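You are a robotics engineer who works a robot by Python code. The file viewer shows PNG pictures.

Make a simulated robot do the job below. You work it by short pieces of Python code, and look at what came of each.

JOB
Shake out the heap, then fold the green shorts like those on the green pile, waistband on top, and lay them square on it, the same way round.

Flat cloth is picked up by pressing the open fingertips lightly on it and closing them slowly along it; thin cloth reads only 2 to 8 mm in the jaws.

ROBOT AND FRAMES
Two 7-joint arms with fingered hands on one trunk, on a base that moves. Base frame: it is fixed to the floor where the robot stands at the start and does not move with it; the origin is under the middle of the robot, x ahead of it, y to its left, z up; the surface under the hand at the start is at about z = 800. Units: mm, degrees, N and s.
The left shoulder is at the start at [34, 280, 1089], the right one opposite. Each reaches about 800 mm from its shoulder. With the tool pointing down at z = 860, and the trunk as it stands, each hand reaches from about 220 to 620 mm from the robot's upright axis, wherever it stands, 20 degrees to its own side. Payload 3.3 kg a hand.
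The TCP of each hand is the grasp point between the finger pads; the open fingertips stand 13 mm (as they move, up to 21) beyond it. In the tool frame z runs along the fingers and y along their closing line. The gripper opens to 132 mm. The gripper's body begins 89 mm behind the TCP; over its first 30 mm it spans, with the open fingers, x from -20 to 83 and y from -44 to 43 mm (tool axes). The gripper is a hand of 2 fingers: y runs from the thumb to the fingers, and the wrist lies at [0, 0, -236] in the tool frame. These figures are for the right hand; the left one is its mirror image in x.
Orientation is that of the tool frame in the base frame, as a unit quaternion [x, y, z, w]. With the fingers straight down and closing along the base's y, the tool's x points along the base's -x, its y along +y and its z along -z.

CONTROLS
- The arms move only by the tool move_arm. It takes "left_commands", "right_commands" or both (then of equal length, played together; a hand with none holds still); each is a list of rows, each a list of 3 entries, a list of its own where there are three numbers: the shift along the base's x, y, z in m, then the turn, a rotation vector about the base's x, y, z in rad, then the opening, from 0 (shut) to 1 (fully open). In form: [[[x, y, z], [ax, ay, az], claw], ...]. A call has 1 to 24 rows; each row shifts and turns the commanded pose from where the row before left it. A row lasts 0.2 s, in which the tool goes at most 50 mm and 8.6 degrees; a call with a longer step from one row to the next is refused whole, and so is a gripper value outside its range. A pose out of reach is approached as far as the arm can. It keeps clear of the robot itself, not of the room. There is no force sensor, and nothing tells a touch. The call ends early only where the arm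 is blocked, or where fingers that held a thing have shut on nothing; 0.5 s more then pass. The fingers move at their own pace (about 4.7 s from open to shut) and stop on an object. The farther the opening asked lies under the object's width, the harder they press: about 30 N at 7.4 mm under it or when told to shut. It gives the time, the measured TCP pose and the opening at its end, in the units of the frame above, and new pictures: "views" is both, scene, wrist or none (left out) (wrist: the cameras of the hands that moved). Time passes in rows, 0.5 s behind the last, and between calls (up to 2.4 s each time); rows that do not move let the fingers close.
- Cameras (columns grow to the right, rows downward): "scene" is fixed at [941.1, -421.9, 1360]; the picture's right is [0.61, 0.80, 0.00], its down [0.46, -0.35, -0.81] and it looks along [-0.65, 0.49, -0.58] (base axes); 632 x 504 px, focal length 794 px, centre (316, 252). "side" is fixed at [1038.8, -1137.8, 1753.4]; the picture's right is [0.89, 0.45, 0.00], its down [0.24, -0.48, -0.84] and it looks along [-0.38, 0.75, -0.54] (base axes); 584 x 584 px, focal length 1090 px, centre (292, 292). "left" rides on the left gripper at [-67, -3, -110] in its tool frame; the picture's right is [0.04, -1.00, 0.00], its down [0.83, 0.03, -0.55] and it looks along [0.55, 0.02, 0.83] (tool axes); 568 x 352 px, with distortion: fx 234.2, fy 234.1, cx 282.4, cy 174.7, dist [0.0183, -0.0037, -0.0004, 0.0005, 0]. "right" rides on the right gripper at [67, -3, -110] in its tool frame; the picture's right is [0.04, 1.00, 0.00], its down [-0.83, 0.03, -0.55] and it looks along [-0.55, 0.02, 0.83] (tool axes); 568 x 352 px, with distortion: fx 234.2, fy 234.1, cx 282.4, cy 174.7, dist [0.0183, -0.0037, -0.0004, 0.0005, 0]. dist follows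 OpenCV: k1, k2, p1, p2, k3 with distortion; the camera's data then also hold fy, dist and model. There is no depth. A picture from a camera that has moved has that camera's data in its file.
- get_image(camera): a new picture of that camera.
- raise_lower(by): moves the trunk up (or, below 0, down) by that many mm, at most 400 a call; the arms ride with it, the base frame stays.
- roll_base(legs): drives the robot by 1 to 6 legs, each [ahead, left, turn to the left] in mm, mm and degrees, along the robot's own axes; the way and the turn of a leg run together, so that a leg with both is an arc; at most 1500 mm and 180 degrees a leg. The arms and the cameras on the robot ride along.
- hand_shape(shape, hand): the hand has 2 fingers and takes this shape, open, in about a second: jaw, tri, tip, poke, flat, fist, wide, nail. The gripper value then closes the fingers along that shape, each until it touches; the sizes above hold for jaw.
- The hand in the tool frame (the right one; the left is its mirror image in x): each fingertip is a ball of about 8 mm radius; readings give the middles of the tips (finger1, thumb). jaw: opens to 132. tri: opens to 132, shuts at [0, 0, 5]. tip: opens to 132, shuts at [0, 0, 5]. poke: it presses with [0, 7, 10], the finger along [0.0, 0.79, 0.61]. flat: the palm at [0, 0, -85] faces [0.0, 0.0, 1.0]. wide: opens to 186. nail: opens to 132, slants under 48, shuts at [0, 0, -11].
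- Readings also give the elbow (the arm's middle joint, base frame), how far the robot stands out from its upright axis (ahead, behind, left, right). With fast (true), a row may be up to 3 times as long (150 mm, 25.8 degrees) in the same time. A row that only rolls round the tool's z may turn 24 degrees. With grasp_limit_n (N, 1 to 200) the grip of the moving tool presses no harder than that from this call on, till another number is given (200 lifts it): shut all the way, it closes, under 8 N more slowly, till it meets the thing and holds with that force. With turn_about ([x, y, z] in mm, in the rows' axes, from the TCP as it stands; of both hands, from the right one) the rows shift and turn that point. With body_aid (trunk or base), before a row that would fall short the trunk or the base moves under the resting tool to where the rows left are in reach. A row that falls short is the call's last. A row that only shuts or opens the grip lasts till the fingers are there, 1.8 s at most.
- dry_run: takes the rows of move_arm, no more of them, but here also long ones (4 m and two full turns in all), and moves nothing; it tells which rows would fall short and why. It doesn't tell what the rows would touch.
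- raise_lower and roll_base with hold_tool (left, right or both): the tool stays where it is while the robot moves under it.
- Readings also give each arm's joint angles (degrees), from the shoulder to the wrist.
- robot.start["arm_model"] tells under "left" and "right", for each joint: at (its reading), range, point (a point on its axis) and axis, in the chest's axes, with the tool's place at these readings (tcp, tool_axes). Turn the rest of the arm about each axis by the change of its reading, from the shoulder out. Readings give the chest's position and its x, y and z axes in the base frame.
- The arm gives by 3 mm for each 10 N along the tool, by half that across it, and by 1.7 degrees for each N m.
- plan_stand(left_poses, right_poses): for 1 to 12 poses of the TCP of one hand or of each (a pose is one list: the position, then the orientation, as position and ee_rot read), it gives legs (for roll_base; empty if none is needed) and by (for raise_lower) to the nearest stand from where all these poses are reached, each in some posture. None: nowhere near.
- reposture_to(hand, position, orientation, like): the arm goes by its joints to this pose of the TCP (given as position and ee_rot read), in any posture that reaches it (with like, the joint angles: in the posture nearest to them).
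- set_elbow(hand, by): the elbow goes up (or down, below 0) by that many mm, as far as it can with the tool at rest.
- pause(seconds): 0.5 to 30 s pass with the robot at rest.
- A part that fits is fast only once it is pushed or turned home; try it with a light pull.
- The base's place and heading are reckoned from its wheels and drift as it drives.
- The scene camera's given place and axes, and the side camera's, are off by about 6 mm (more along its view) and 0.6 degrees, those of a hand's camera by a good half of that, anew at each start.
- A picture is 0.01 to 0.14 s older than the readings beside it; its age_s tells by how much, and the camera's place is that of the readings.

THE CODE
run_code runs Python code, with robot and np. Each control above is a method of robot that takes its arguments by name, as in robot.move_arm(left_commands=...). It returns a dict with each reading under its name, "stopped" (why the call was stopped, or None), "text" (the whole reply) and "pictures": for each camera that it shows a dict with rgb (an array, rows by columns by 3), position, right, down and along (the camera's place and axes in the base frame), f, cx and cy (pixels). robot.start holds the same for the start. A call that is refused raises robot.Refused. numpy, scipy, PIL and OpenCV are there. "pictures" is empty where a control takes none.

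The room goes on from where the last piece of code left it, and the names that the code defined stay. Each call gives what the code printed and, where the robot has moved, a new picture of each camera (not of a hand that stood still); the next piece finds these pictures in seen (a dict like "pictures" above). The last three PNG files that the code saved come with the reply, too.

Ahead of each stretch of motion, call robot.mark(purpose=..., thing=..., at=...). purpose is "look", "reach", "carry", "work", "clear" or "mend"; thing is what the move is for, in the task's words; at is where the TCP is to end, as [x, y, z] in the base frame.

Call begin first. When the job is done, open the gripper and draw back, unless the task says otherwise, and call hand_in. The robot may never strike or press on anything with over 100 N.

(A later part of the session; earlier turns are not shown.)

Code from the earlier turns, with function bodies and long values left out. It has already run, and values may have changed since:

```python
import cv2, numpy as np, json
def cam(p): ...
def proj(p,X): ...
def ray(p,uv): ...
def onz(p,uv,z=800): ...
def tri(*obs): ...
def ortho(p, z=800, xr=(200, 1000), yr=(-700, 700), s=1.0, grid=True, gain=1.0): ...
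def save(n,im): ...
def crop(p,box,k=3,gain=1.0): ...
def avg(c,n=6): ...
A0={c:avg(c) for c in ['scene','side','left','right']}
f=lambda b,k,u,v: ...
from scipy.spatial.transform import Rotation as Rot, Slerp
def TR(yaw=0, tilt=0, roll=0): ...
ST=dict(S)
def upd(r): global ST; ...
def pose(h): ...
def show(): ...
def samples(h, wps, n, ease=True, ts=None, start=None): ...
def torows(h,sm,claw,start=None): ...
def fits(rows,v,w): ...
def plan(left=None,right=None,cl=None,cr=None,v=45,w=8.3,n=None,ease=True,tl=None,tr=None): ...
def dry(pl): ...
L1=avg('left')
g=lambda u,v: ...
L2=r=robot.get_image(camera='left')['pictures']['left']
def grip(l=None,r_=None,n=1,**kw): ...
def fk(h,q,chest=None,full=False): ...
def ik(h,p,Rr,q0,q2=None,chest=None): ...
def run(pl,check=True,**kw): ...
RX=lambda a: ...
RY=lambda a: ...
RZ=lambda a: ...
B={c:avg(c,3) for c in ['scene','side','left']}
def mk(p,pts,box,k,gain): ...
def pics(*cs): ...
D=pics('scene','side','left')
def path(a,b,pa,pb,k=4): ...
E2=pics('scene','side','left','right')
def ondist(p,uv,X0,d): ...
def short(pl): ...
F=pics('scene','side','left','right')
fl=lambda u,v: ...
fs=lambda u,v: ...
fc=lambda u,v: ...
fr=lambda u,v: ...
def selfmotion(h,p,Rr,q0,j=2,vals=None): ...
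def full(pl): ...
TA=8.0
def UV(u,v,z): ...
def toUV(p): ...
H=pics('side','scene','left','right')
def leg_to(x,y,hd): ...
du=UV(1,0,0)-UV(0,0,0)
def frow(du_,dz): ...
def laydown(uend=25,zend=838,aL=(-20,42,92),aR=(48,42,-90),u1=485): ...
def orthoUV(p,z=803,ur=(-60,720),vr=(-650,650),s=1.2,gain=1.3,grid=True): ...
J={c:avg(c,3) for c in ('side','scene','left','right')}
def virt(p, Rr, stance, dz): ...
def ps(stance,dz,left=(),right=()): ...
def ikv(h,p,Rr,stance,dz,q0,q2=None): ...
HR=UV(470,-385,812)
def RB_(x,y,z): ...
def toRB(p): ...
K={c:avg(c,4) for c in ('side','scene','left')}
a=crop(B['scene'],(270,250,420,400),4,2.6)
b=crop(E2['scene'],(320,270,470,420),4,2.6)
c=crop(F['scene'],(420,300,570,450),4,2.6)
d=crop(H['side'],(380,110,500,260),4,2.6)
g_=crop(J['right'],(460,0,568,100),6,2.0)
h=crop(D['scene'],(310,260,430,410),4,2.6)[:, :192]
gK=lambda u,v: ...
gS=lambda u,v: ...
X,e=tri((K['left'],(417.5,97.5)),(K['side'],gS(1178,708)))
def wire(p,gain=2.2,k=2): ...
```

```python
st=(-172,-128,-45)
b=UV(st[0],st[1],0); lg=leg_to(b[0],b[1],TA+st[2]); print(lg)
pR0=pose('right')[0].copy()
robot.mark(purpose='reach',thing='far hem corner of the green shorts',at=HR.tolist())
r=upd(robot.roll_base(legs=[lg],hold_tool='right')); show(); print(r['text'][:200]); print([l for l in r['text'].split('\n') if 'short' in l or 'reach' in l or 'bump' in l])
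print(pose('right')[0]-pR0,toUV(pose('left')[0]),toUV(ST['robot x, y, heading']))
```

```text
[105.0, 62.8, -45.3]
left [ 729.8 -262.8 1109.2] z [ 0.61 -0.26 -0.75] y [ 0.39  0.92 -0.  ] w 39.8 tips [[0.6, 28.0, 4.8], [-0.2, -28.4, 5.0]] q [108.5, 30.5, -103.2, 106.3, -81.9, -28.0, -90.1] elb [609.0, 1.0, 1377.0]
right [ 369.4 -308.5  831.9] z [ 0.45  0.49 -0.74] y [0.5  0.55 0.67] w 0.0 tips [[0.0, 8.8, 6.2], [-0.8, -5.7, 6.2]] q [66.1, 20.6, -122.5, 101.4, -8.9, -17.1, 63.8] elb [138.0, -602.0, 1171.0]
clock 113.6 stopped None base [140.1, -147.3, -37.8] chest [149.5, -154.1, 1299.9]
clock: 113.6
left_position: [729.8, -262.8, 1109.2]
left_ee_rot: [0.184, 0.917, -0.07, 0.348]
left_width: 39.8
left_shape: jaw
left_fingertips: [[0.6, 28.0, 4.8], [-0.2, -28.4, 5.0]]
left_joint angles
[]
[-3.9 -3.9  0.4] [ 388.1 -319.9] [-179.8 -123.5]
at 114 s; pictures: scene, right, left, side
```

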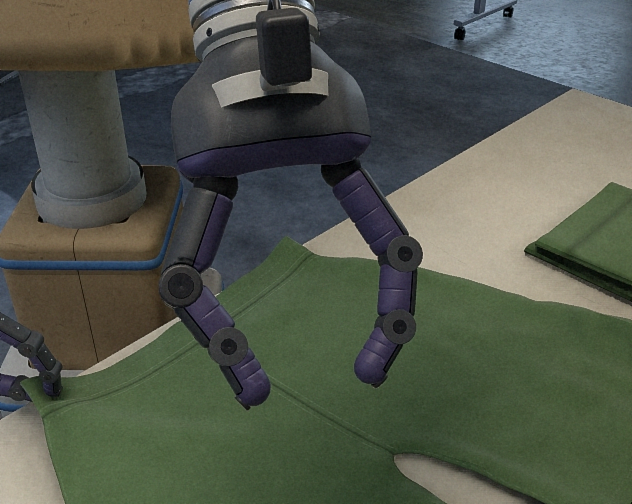

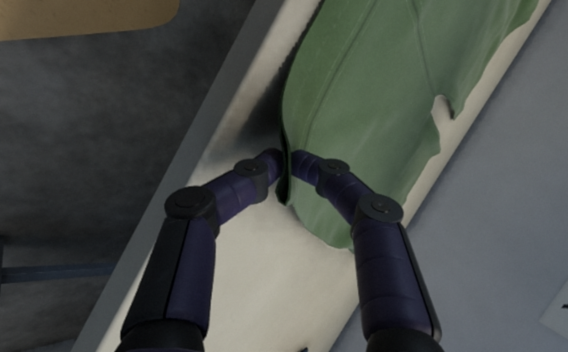

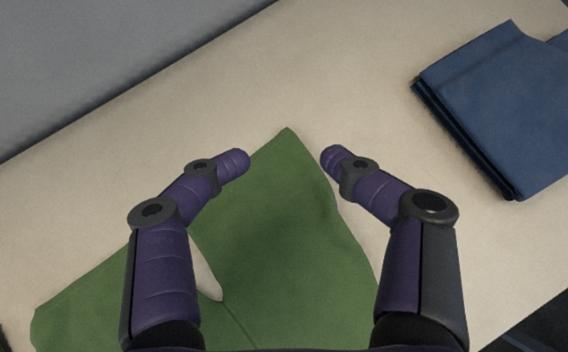

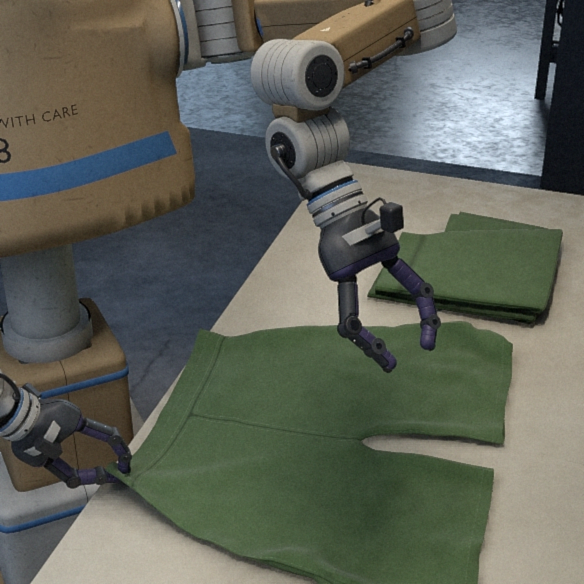

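```python
M={c:avg(c,4) for c in ('side','scene','left')}
save('a.png',orthoUV(M['left'],z=806,ur=(0,700),vr=(-720,300),gain=1.7,s=1.4))
save('b.png',orthoUV(M['side'],z=806,ur=(-40,600),vr=(-480,300),gain=1.4,s=1.4))
```

```text
at 114 s; pictures: a.png, b.png
```

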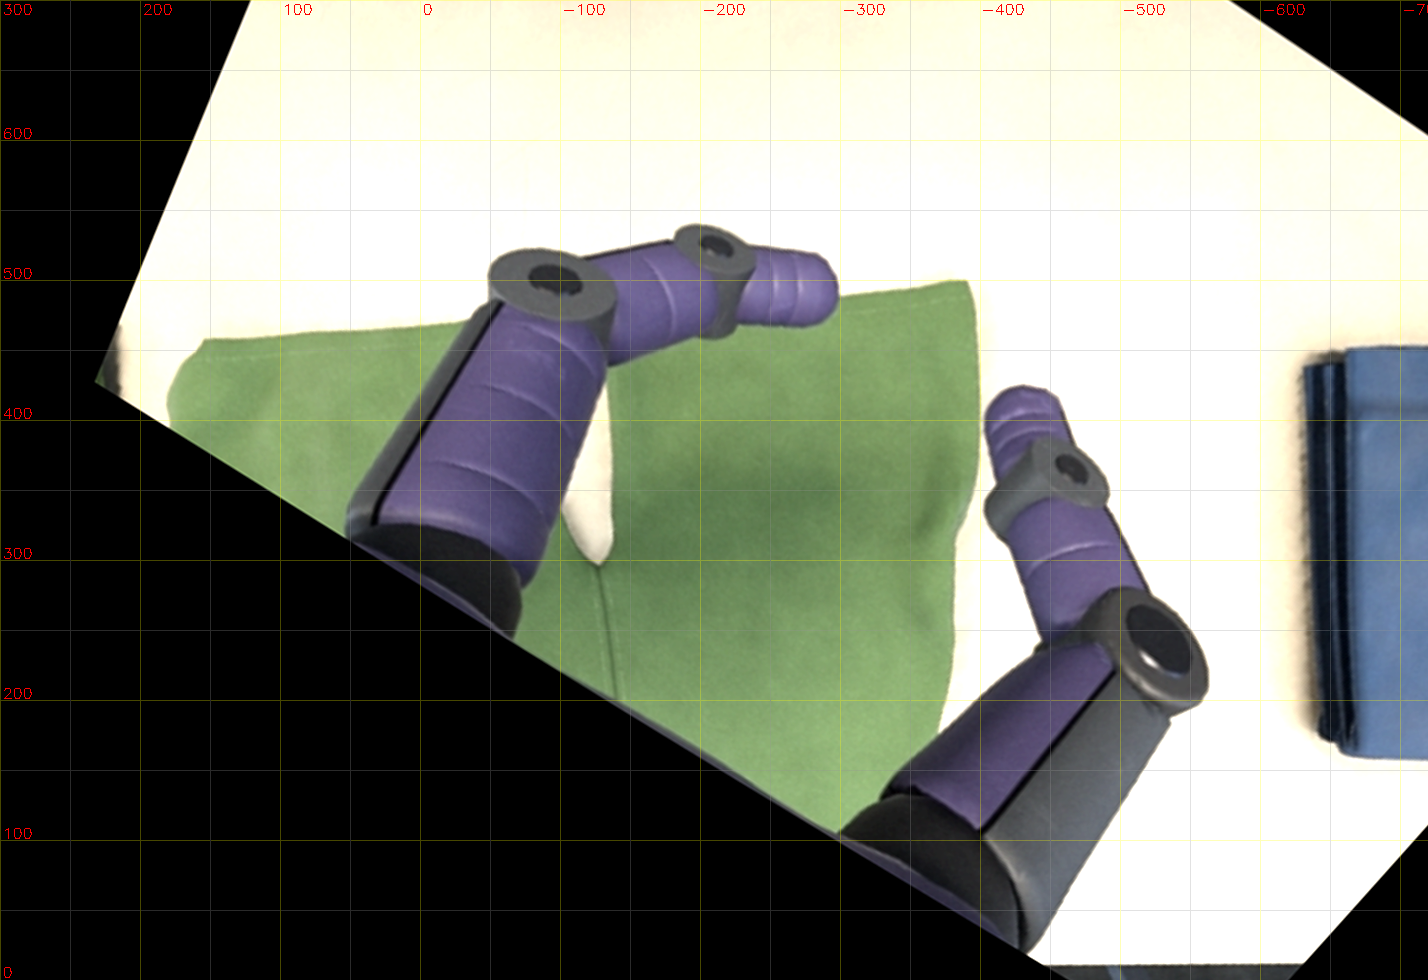

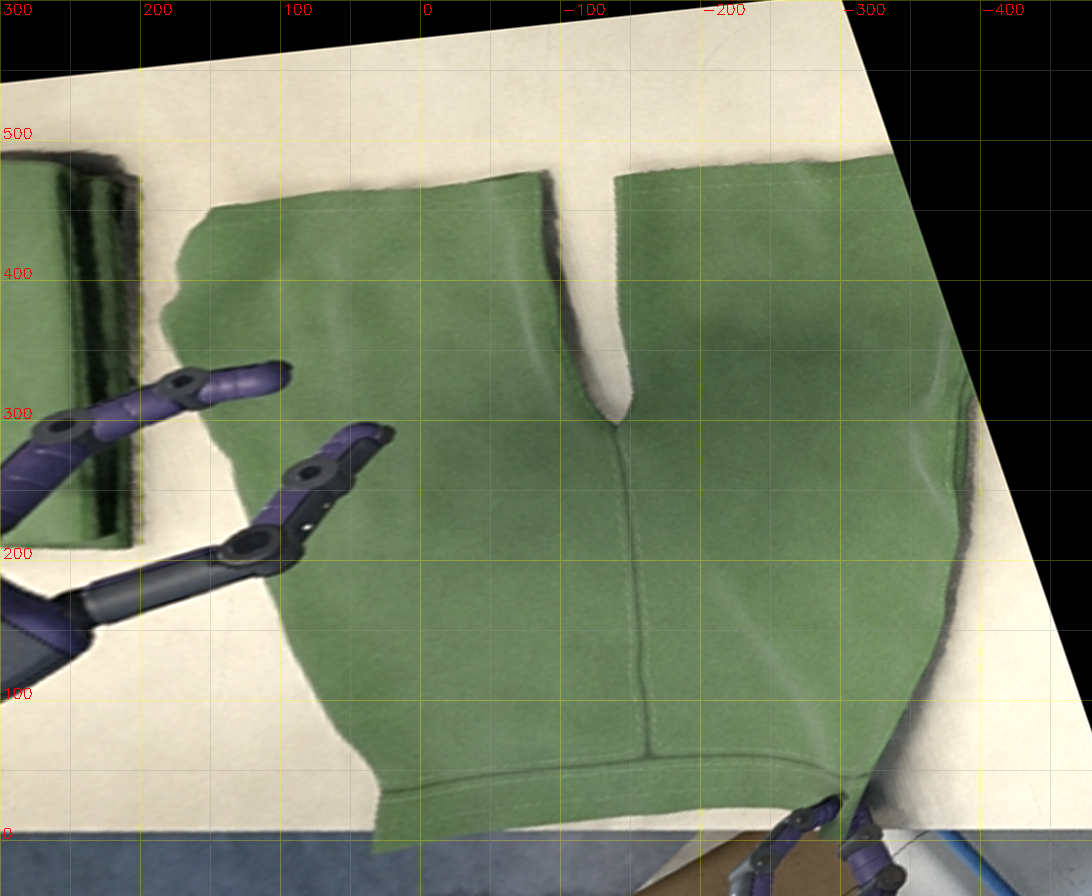

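```python
robot.mark(purpose='reach',thing='tucked hem corner of the green shorts',at=UV(485,135,860).tolist())
pR0=pose('right')[0].copy()
r=upd(robot.raise_lower(by=-165,hold_tool='right')); show(); print(pose('right')[0]-pR0); print([l for l in r['text'].split('\n') if 'short' in l or 'reach' in l or 'bump' in l])
pl=plan(left=[(UV(430,-90,930),TR(TA-20,18)),(UV(485,135,862),TR(TA-5,-14))],cl=0.4)
print(full(pl))
r=run(pl); show()
N=avg('left',4); save('a.png',crop(N,(160,60,420,260),5,2.0))
```

```text
left [ 729.1 -262.5  944.6] z [ 0.61 -0.26 -0.75] y [0.39 0.92 0.  ] w 39.8 tips [[0.6, 28.0, 4.8], [-0.2, -28.4, 5.0]] q [110.3, 31.0, -101.6, 108.7, -84.3, -28.4, -87.8] elb [616.0, -1.0, 1210.0]
right [ 369.4 -309.1  833.4] z [ 0.45  0.49 -0.74] y [0.5  0.55 0.67] w 0.0 tips [[0.0, 8.8, 6.2], [-0.8, -5.7, 6.2]] q [92.7, 24.8, -111.9, 128.8, -29.2, -21.3, 93.2] elb [154.0, -637.0, 1125.0]
clock 116.5 stopped None base [140.1, -147.3, -37.8] chest [155.5, -158.8, 1134.9]
[ 0.  -0.6  1.5]
[]
left hand would fall short: row 10, 11, 12 (row 10: joint 3, 5 at its end (1 is at the shoulder); short by 30.0 mm and 4.0 degrees; another posture of the arm reaches the last pose; with body_aid the robot looks for a place from which the rows are in reach)
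Traceback (most recent call last):
  File "code51", line 7, in <module>
    r=run(pl); show()
  File "code12", line 7, in run
    raise RuntimeError('NOT RUN: '+d['text'][:600])
RuntimeError: NOT RUN: left hand would fall short: row 10, 11, 12 (row 10: joint 3, 5 at its end (1 is at the shoulder); short by 30.0 mm and 4.0 degrees; another posture of the arm reaches the last pose; with body_aid the robot looks for a place from which the rows are in reach)
left fingertips at the last pose, as now bent (base frame): [[760.0, 229.0, 857.0], [763.0, 173.0, 857.0]]
at 116 s; pictures: scene, left, side
```

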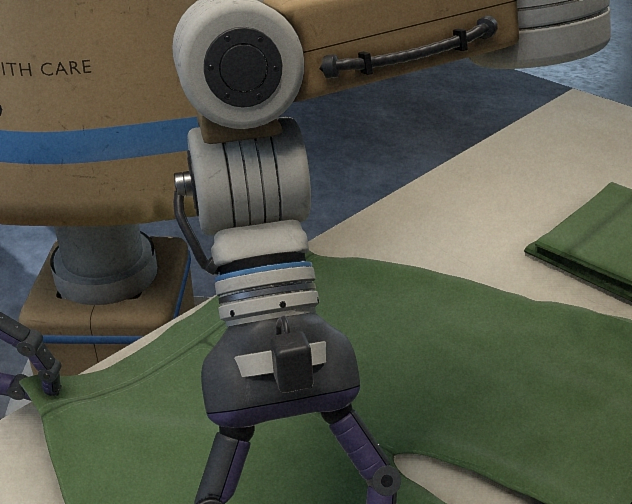

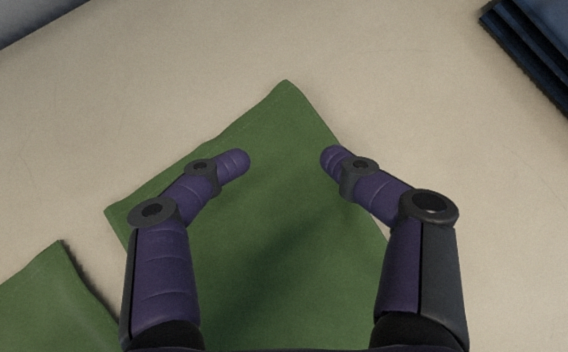

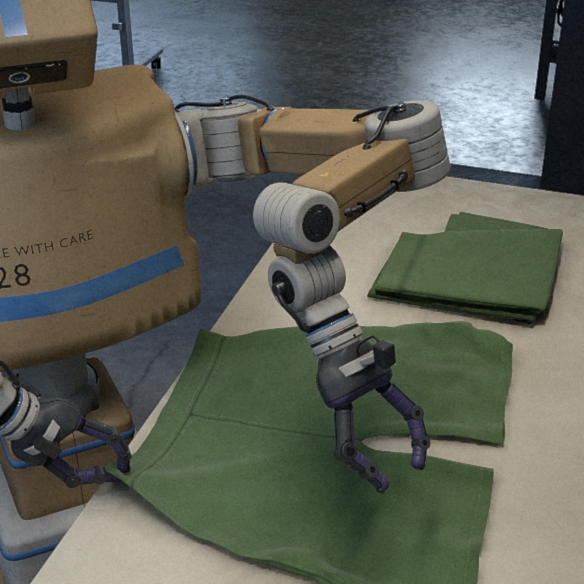

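```python
M2=avg('left',4)
X,e=tri((M['left'],(288,127.5)),(M2,(286,80))); print('right hem corner',toUV(X),X[2],e)
for u,t in [(505,-5),(505,0),(490,0),(500,5),(490,10)]:
    pl=plan(left=[(UV(440,-90,930),TR(TA-20,22)),(UV(u,135,862),TR(TA-5,t))],cl=0.4)
    s=full(pl); print(u,t,s[:100])
    if 'every row' in s: break
r=run(pl); show()
N=avg('left',4); save('a.png',crop(N,(150,110,420,330),5,2.0))
```

```text
right hem corner [ 495.9 -389.9] 810.1 [1.0, 1.0]
505 -5 every row is in reach
left [782.5 204.1 862. ] z [-0.09 -0.01 -1.  ] y [-0.05  1.   -0.  ] w 52.5 tips [[0.6, 34.5, 4.7], [-1.1, -35.2, 4.7]] q [123.8, 65.2, -147.3, 45.8, -83.3, 30.3, -164.9] elb [598.0, 179.0, 1185.0]
right [ 369.3 -308.   832.6] z [ 0.45  0.49 -0.74] y [0.5  0.55 0.67] w 0.0 tips [[0.0, 8.8, 6.2], [-0.8, -5.7, 6.2]] q [92.5, 25.0, -112.0, 128.8, -29.0, -21.3, 92.8] elb [153.0, -637.0, 1124.0]
clock 120.1 stopped None base [140.1, -147.3, -37.8] chest [156.0, -156.8, 1135.0]
at 120 s; pictures: scene, left, side, a.png
```

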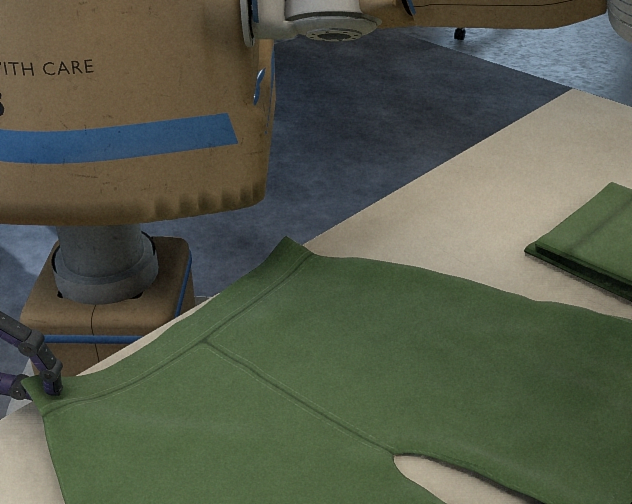

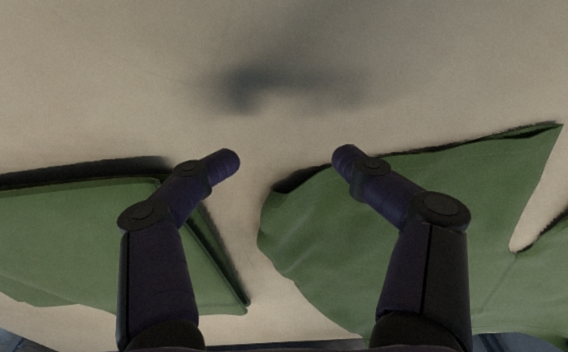

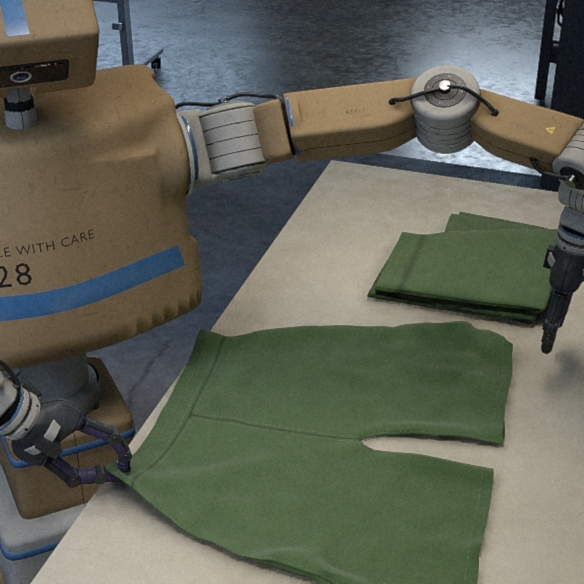

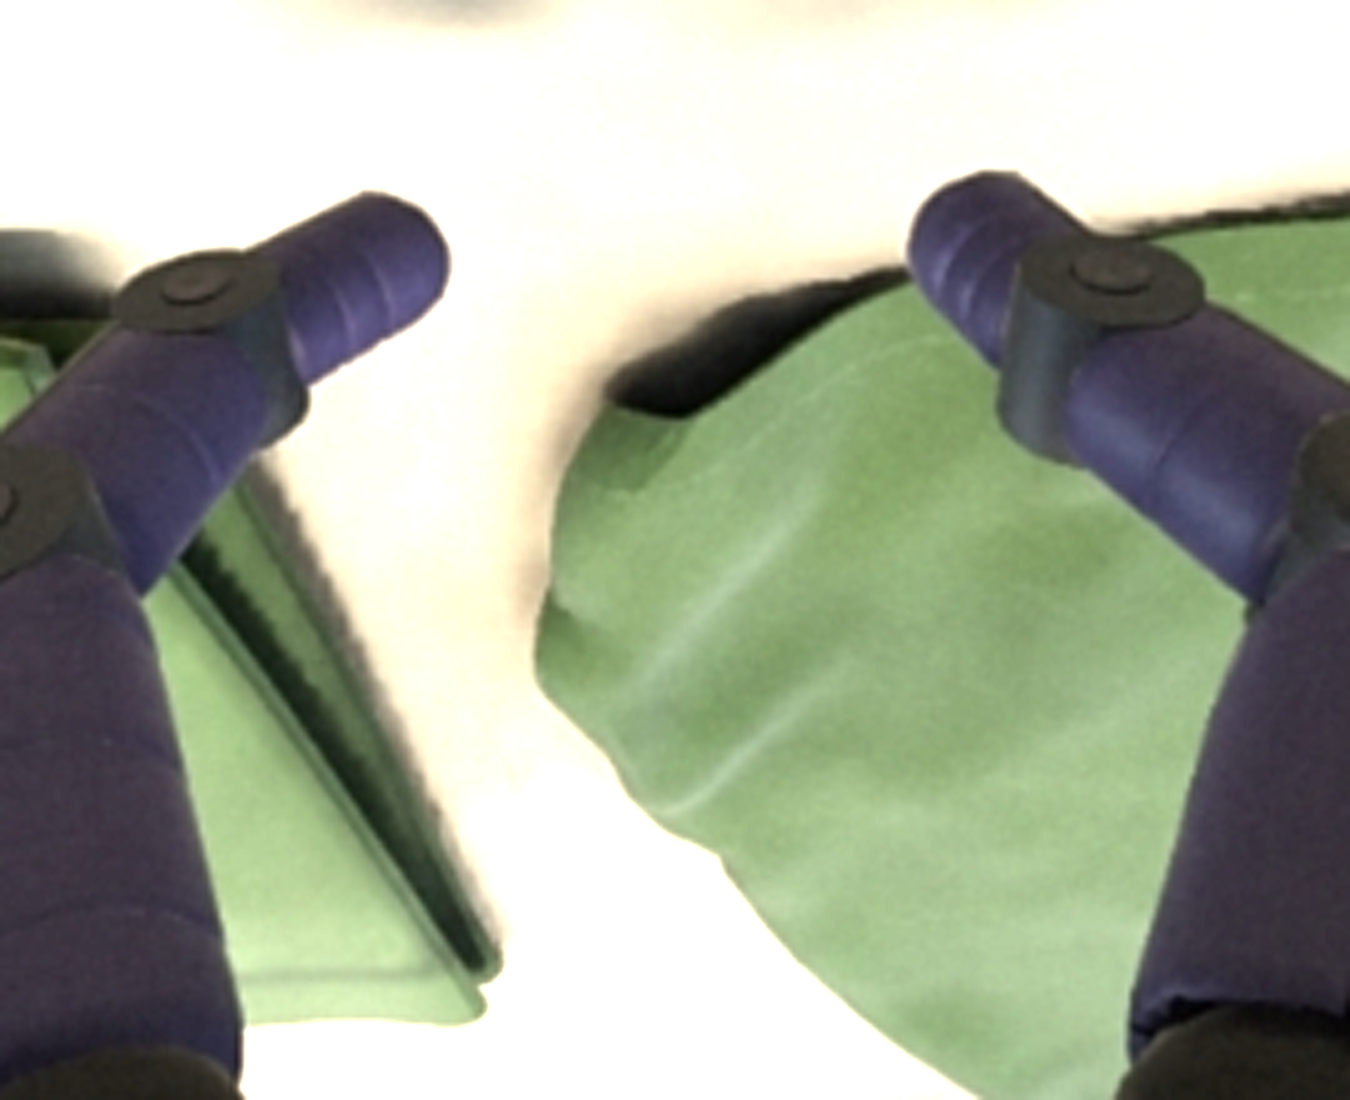

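```python
ps_=[robot.get_image(camera='left')['pictures']['left']['rgb'].astype(float) for i in range(12)]
im=np.mean(ps_,0)[150:230,245:355]
im=cv2.resize(im,None,fx=11,fy=11,interpolation=cv2.INTER_CUBIC)
save('a.png',np.clip(255*(np.clip(im,0,255)/70)**0.7,0,255).astype(np.uint8))
gN=lambda u,v:f((150,110),5,u,v)
for n,a_,b_ in [('apex',(685,415),(278,110))]:
    X,e=tri((N,gN(*a_)),(K['left'],gK(*b_)),(K['side'],gS(1215,213))); print(n,toUV(X),X[2],e)
for z in (803,810): print(z,toUV(onz(N,gN(612,400),z)),toUV(onz(N,gN(555,520),z+5)),toUV(onz(N,gN(540,670),z+3)),toUV(onz(N,gN(900,285),z)))
```

```text
apex [453.8 134.4] 823.9 [4.9, 3.0, 4.3]
803 [435.9 153.5] [410.1 168.9] [358.8 182.2] [455.7  99.7]
810 [442.2 152.3] [417.7 167. ] [368.6 179.8] [461.1 100.9]
at 120 s; pictures: a.png
```

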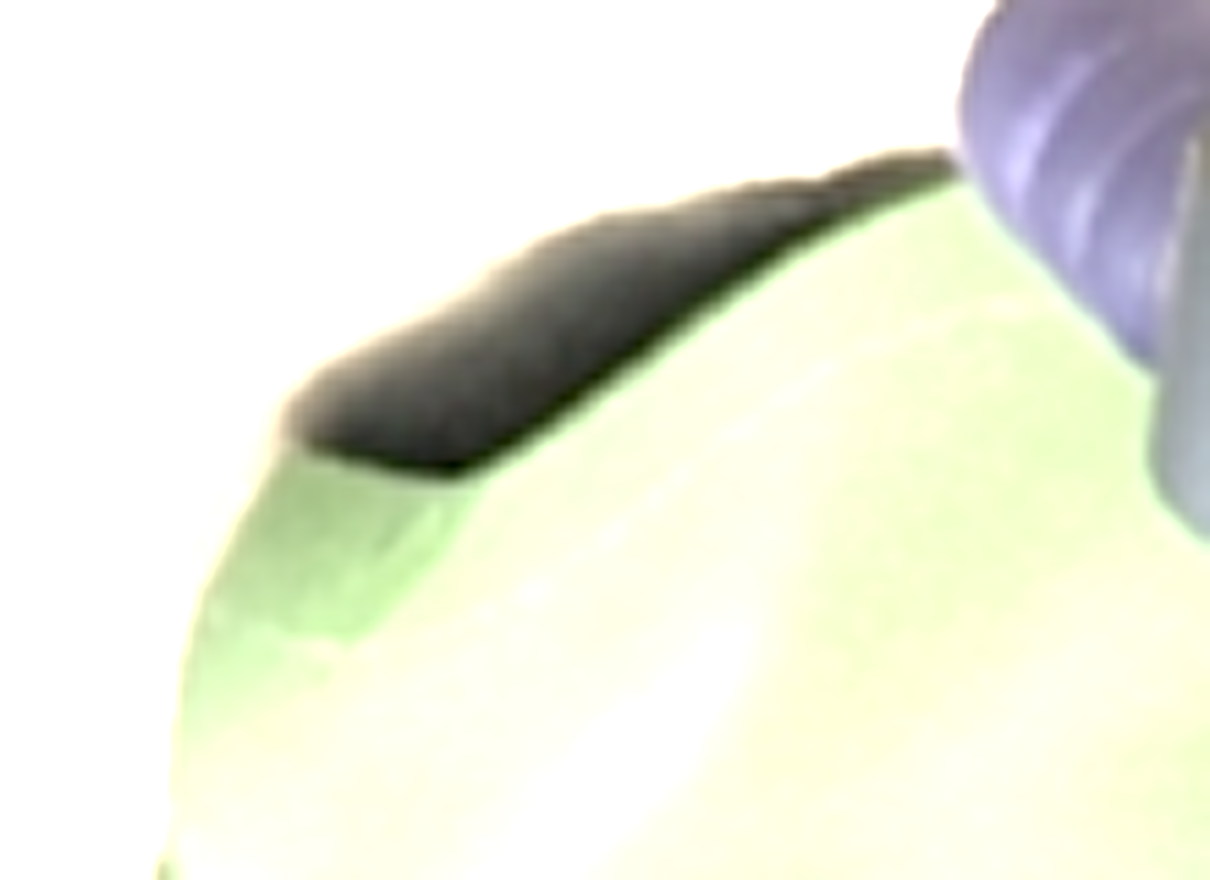

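```python
RH=TR(TA-13,38); dH=RH.as_matrix()[:,2]
tipH=UV(468,-381,809.5); GH=tipH-5*dH
robot.mark(purpose='reach',thing='right hem corner of the green shorts',at=GH.tolist())
pl=plan(left=[(UV(460,-110,890),TR(TA-10,22)),(UV(455,-330,870),TR(TA-13,36)),(GH+[0,0,28],RH)],cl=0.275)
r=run(pl); show()
N2=avg('left',3)
def tips(h):
    p,Rr=pose(h); return [p+Rr.apply(t) for t in ST[h+'_fingertips']]
T=tips('left'); print([ (toUV(t),t[2].round(1)) for t in T])
im=orthoUV(N2,z=808,ur=(380,540),vr=(-460,-300),s=5,gain=1.9)
for t in T:
    u,v=toUV(t); cv2.circle(im,(int((-300-v)*5),int((540-u)*5)),40,(255,0,0),1)
save('a.png',np.hstack([im,crop(N2,(184,40,384,240),4,1.9)]))
```

```text
left [ 814.8 -311.6  841.5] z [ 0.61 -0.05 -0.79] y [ 0.08  1.   -0.  ] w 36.2 tips [[0.0, 26.1, 5.2], [-0.1, -26.5, 5.2]] q [101.1, 7.1, -126.4, 57.6, -61.2, -12.6, -92.8] elb [577.0, -114.0, 1163.0]
right [ 369.  -308.8  832.5] z [ 0.45  0.49 -0.74] y [0.5  0.55 0.67] w 0.0 tips [[0.0, 8.8, 6.2], [-0.8, -5.7, 6.2]] q [92.3, 24.7, -112.0, 128.8, -29.0, -21.7, 92.9] elb [154.0, -636.0, 1124.0]
clock 124.3 stopped None base [140.1, -147.3, -37.8] chest [155.6, -159.4, 1136.1]
[(array([ 474.3, -355.3]), np.float64(837.3)), (array([ 462.8, -406.7]), np.float64(837.5))]
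at 124 s; pictures: scene, left, side, a.png
```

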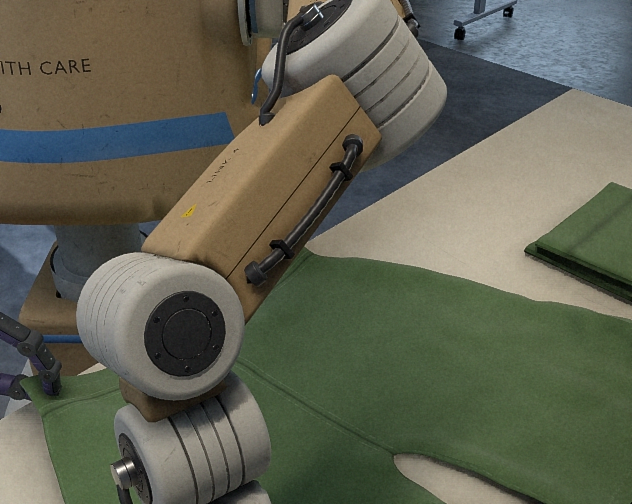

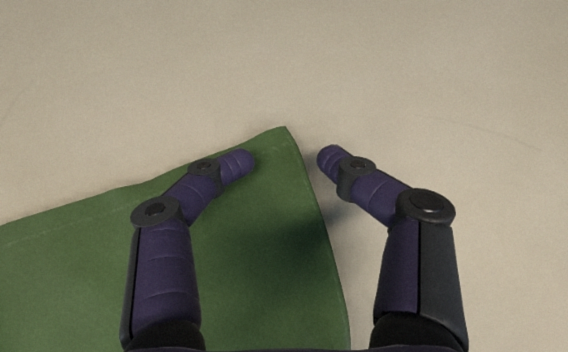

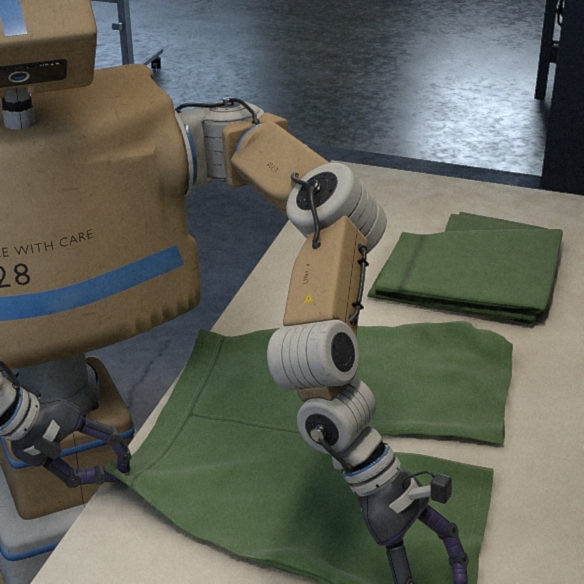

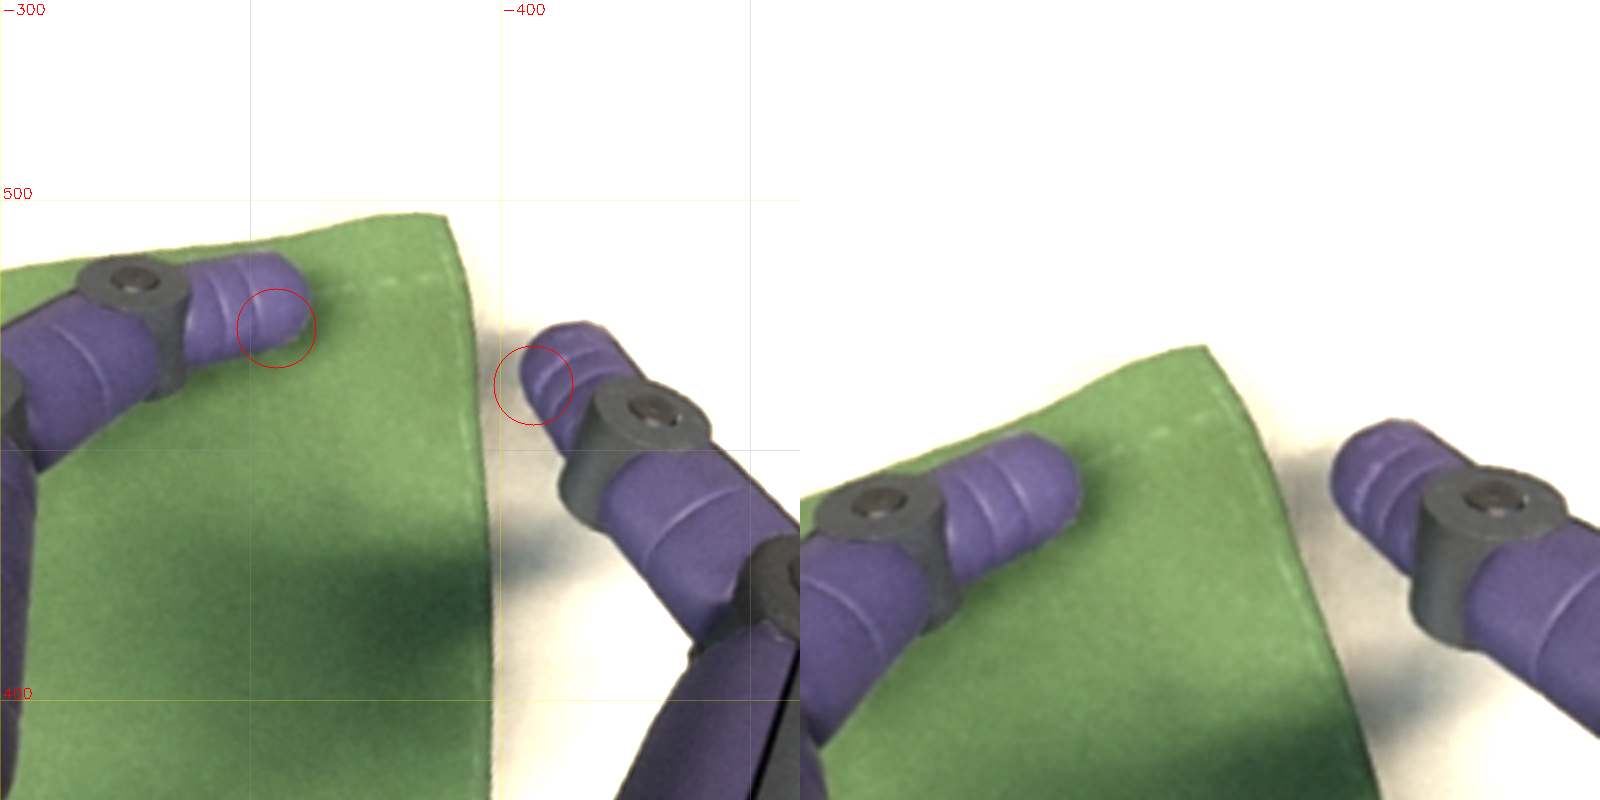

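```python
GH2=GH-4*du
r=run(plan(left=[(GH2,RH)],cl=0.275,v=10)); show()
Na=robot.get_image(camera='left')['pictures']['left']
def closing(h,w0,n):
    return [[[0,0,0],[0,0,0],float(w/132)] for w in np.linspace(w0,14,n+1)[1:]]+[[[0,0,0],[0,0,0],0.0]]*2
r=run({'left_commands':closing('left',36,6)}); show()
Nb=robot.get_image(camera='left')['pictures']['left']
save('a.png',np.hstack([crop(Na,(184,60,384,260),4,1.9),crop(Nb,(184,60,384,260),4,1.9)]))
```

```text
left [ 810.2 -312.4  814.5] z [ 0.62 -0.05 -0.79] y [0.08 1.   0.01] w 36.5 tips [[0.0, 26.1, 5.2], [-0.1, -26.5, 5.2]] q [97.5, 5.6, -127.4, 55.5, -59.5, -14.2, -92.4] elb [574.0, -121.0, 1144.0]
right [ 368.7 -308.7  832.7] z [ 0.45  0.49 -0.74] y [0.5  0.55 0.67] w 0.0 tips [[0.0, 8.8, 6.2], [-0.8, -5.7, 6.2]] q [92.3, 24.7, -112.0, 128.8, -29.0, -21.7, 92.9] elb [154.0, -636.0, 1125.0]
clock 125.4 stopped None base [140.1, -147.3, -37.8] chest [155.2, -159.4, 1136.2]
left [ 810.1 -312.3  813.9] z [ 0.62 -0.05 -0.79] y [0.08 1.   0.01] w 9.8 tips [[0.5, 6.9, 3.7], [0.6, -9.3, 2.6]] q [97.5, 5.7, -127.4, 55.5, -59.4, -14.2, -92.4] elb [574.0, -120.0, 1144.0]
right [ 368.9 -308.8  832.6] z [ 0.45  0.49 -0.74] y [0.5  0.55 0.67] w 0.0 tips [[0.0, 8.8, 6.2], [-0.8, -5.7, 6.2]] q [92.3, 24.7, -112.0, 128.8, -29.0, -21.7, 92.9] elb [154.0, -636.0, 1125.0]
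clock 128.1 stopped None base [140.1, -147.3, -37.8] chest [155.4, -159.4, 1136.1]
at 128 s; pictures: scene, left, side, a.png
```

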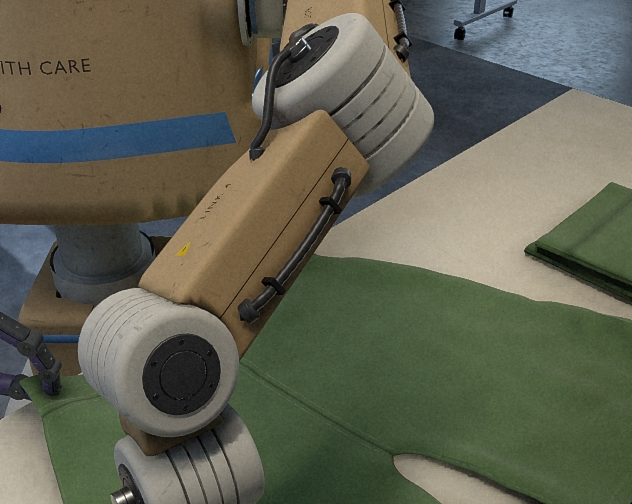

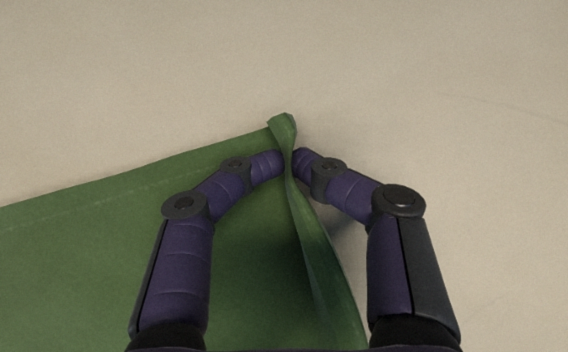

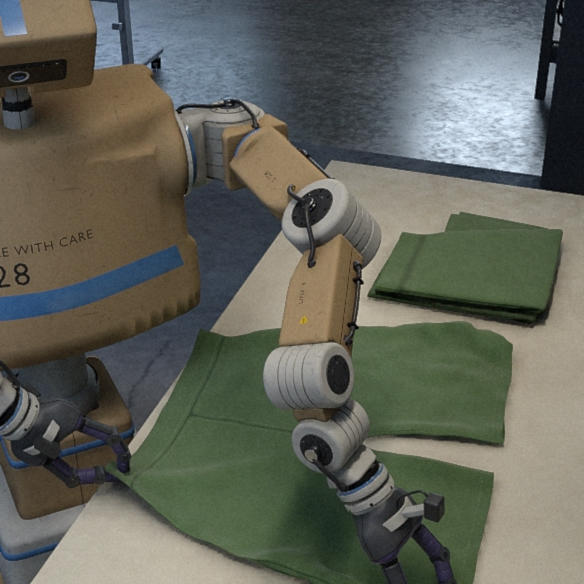

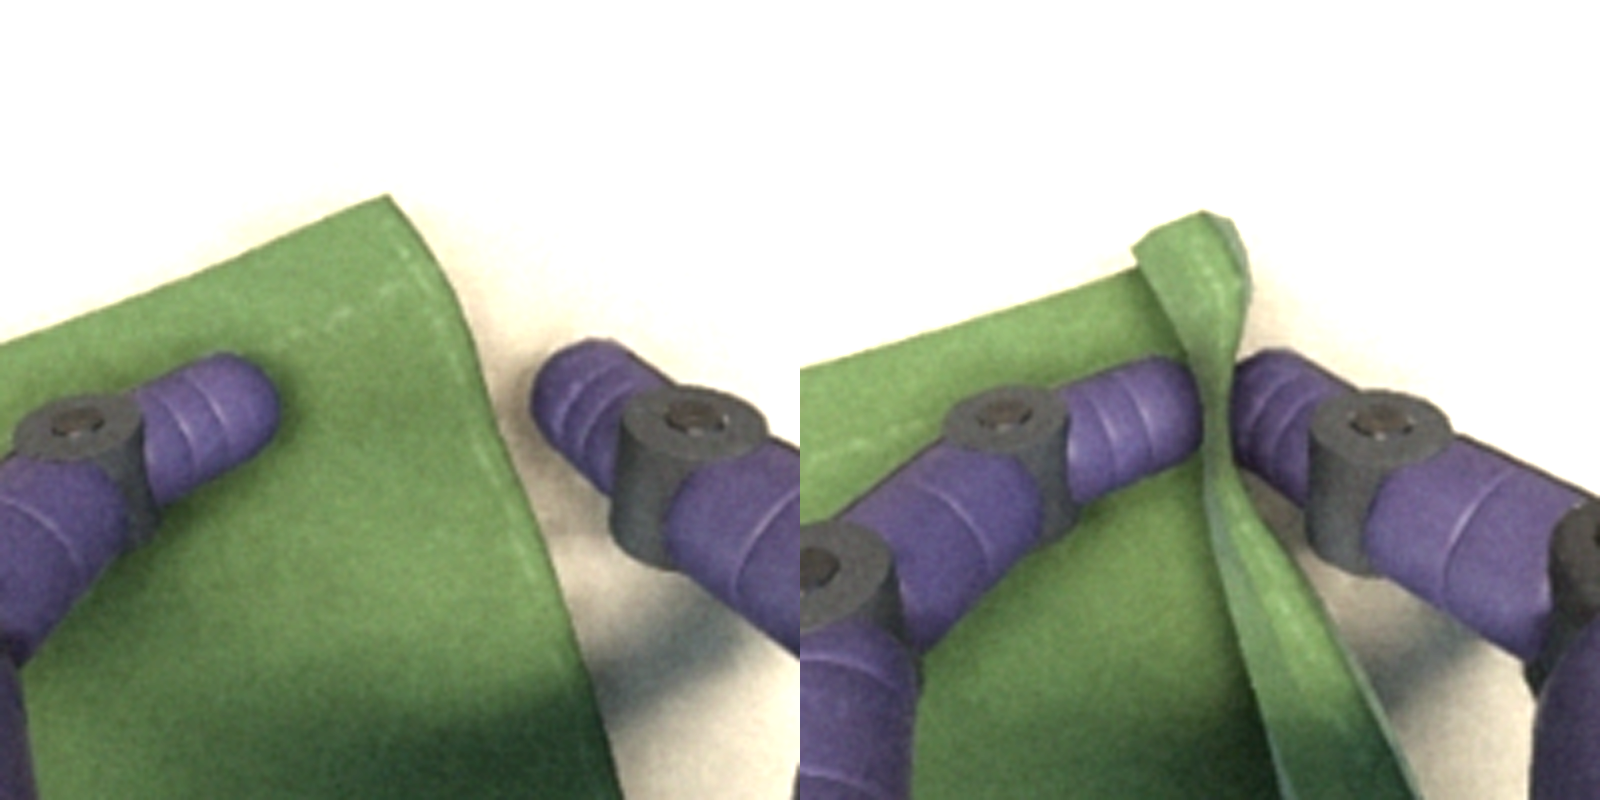

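```python
def RU(a): return Rot.from_rotvec(du*np.radians(a))
wl=[(UV(461,-372,870),RH),(UV(457,-343,935),RH),(UV(452,-298,985),TR(TA-13,38))]
wr=[(UV(26,-308,860),TR(TA+38,40,-85)),(UV(25,-291,890),TR(TA+33,35,-72)),(UV(25,-266,915),TR(TA+27,30,-57))]
ts=[1/3,2/3,1]
pl=plan(left=wl,right=wr,tl=ts,tr=ts,cl=0.0,cr=0.0,v=30)
print(len(pl['left_commands']),full(pl))
robot.mark(purpose='work',thing='green shorts (fold the right half over the left)',at=UV(420,155,838).tolist())
r=run(pl); show()
```

```text
10 every row is in reach
left [ 790.9 -231.5  984.1] z [ 0.62 -0.06 -0.79] y [0.09 1.   0.  ] w 8.0 tips [[0.5, 6.9, 3.7], [0.6, -9.3, 2.6]] q [124.8, 24.0, -120.9, 90.2, -76.3, -9.2, -85.8] elb [588.0, -18.0, 1270.0]
right [ 363.9 -259.9  915.2] z [ 0.41  0.29 -0.87] y [0.29 0.86 0.42] w 0.0 tips [[0.0, 8.8, 6.2], [-0.8, -5.7, 6.2]] q [120.7, -0.2, -100.5, 132.7, -48.7, -12.6, 118.1] elb [219.0, -526.0, 1269.0]
clock 130.7 stopped None base [140.1, -147.3, -37.8] chest [155.7, -158.2, 1135.6]
at 131 s; pictures: scene, right, left, side
```

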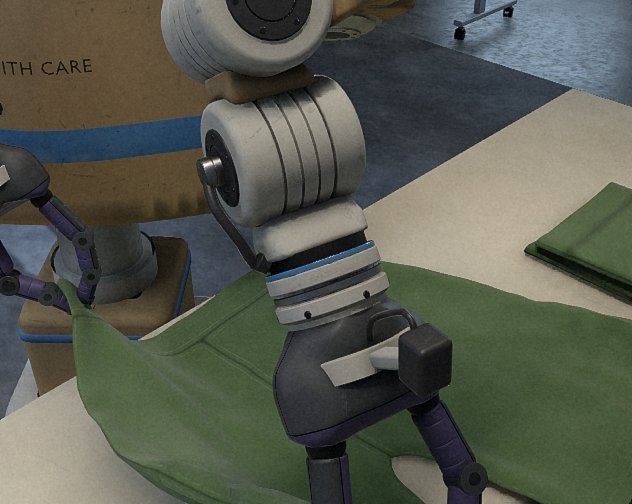

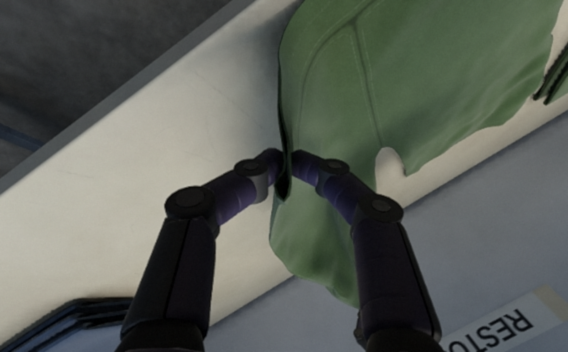

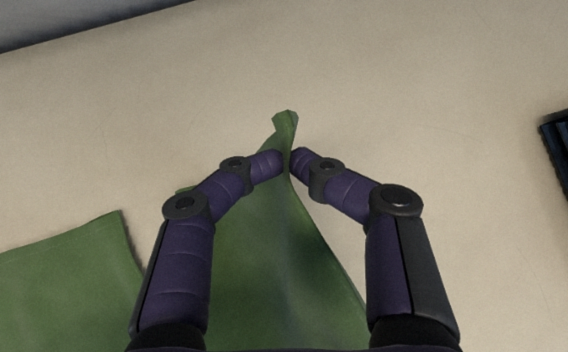

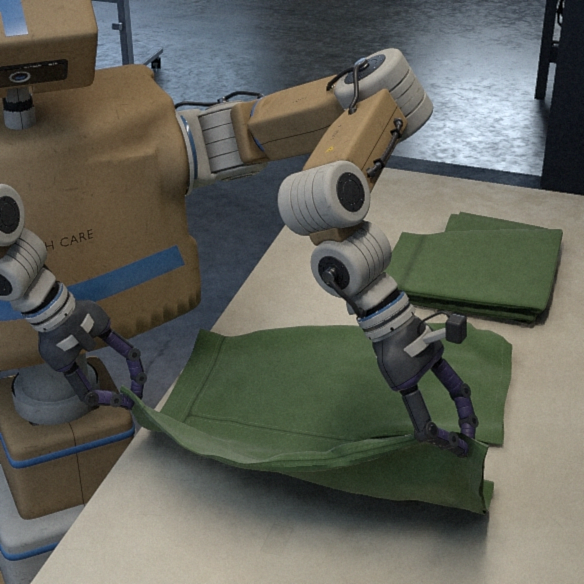

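```python
rR=toRB(pose('right')[0]); rL=toRB(pose('left')[0]); print(rR,rL)
hd=ST['robot x, y, heading'][2]+19.5
b=UV(20,-36,0)-RZ(hd).apply([rR[0],rR[1],0]); print(toUV(b),toUV(b+RZ(hd).apply([rL[0],rL[1],0])))
lg=leg_to(b[0],b[1],hd); print(lg)
r=upd(robot.roll_base(legs=[lg])); show()
print(toUV(pose('right')[0]),toUV(pose('left')[0]),toUV(ST['robot x, y, heading']))
```

```text
[245.9  48.2 915.2] [565.8 332.3 984.1]
[-221.8   29.7] [432.7  77. ]
[-124.7, 99.7, 19.5]
left [716.8 134.3 984.6] z [ 0.6   0.15 -0.79] y [-0.25  0.97  0.  ] w 8.0 tips [[0.5, 6.9, 3.7], [0.6, -9.3, 2.6]] q [124.9, 24.1, -120.9, 90.4, -76.4, -9.2, -85.7] elb [455.0, 267.0, 1271.0]
right [324.  -35.3 915.3] z [ 0.29  0.41 -0.87] y [-0.02  0.91  0.42] w 0.0 tips [[0.0, 8.8, 6.2], [-0.8, -5.7, 6.2]] q [120.8, -0.3, -100.4, 132.7, -48.8, -12.7, 118.3] elb [277.0, -335.0, 1269.0]
clock 132.9 stopped None base [81.6, -7.5, -17.9] chest [94.3, -9.7, 1135.6]
[ 17.9 -38.2] [430.4  75.1] [-218.3   23.1]
at 133 s; pictures: scene, right, left, side
```

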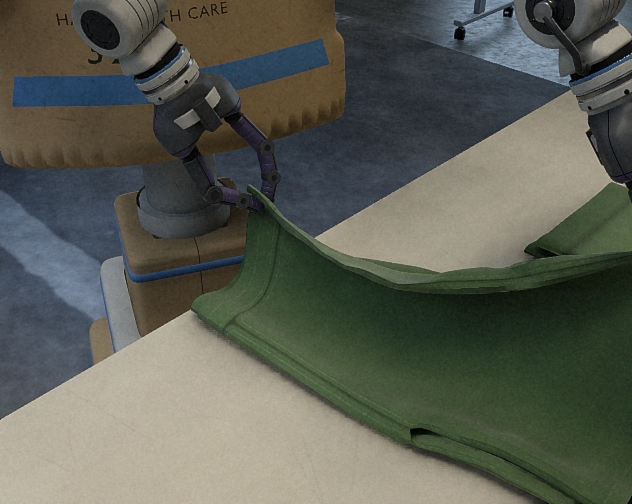

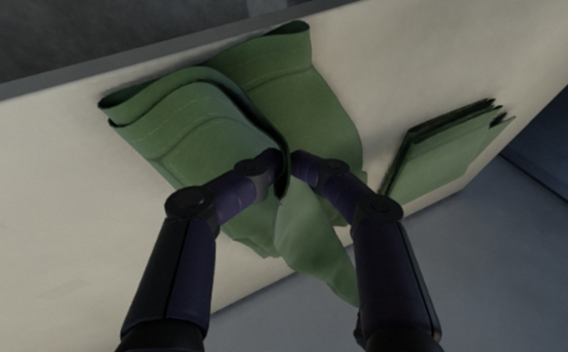

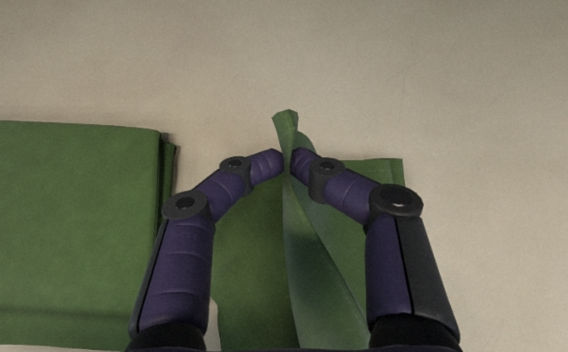

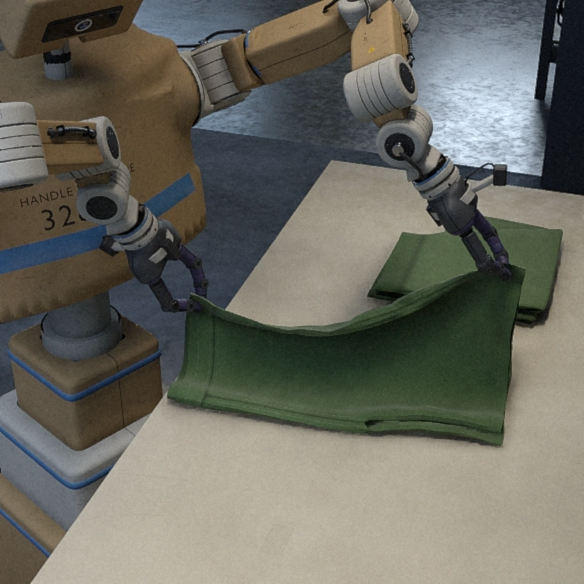

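```python
Q={c:avg(c,3) for c in ('side','scene','right')}
save('a.png',np.vstack([crop(Q['right'],(80,10,380,160),5,2.2),crop(Q['scene'],(170,260,470,460),5,2.4)]))
en=(-200,225,-27)
for nm,h,p,Rr in [('R0','right',*pose('right')),('R1','right',UV(19,7,830),TR(TA-30,15,75)),('L0','left',*pose('left')),('L1','left',UV(420,155,838),RU(-22)*TR(TA+5,36))]:
    print(nm,ikv(h,p,Rr,en,0,ST[h+'_joint angles']),ps(en,0,**{h:[(p,Rr)]}))
```

```text
R0 (array([ 118.,   47., -110.,  138.,  -48.,    2.,   75.]), 0.0) ([], 0.0)
R1 (array([ 121.,   -7., -120.,  129.,  -58.,   -8.,   58.]), 0.0) ([], 0.0)
L0 (array([ 113.,  -23., -147.,   31.,  -67.,   26.,  -89.]), 4.0) ([[75.0, 0.0, 0.0]], 0.0)
L1 (array([ 102.,   22., -120.,   89.,  -50.,  -28.,  -76.]), 0.0) ([], 0.0)
at 134 s; pictures: scene, side, a.png
```

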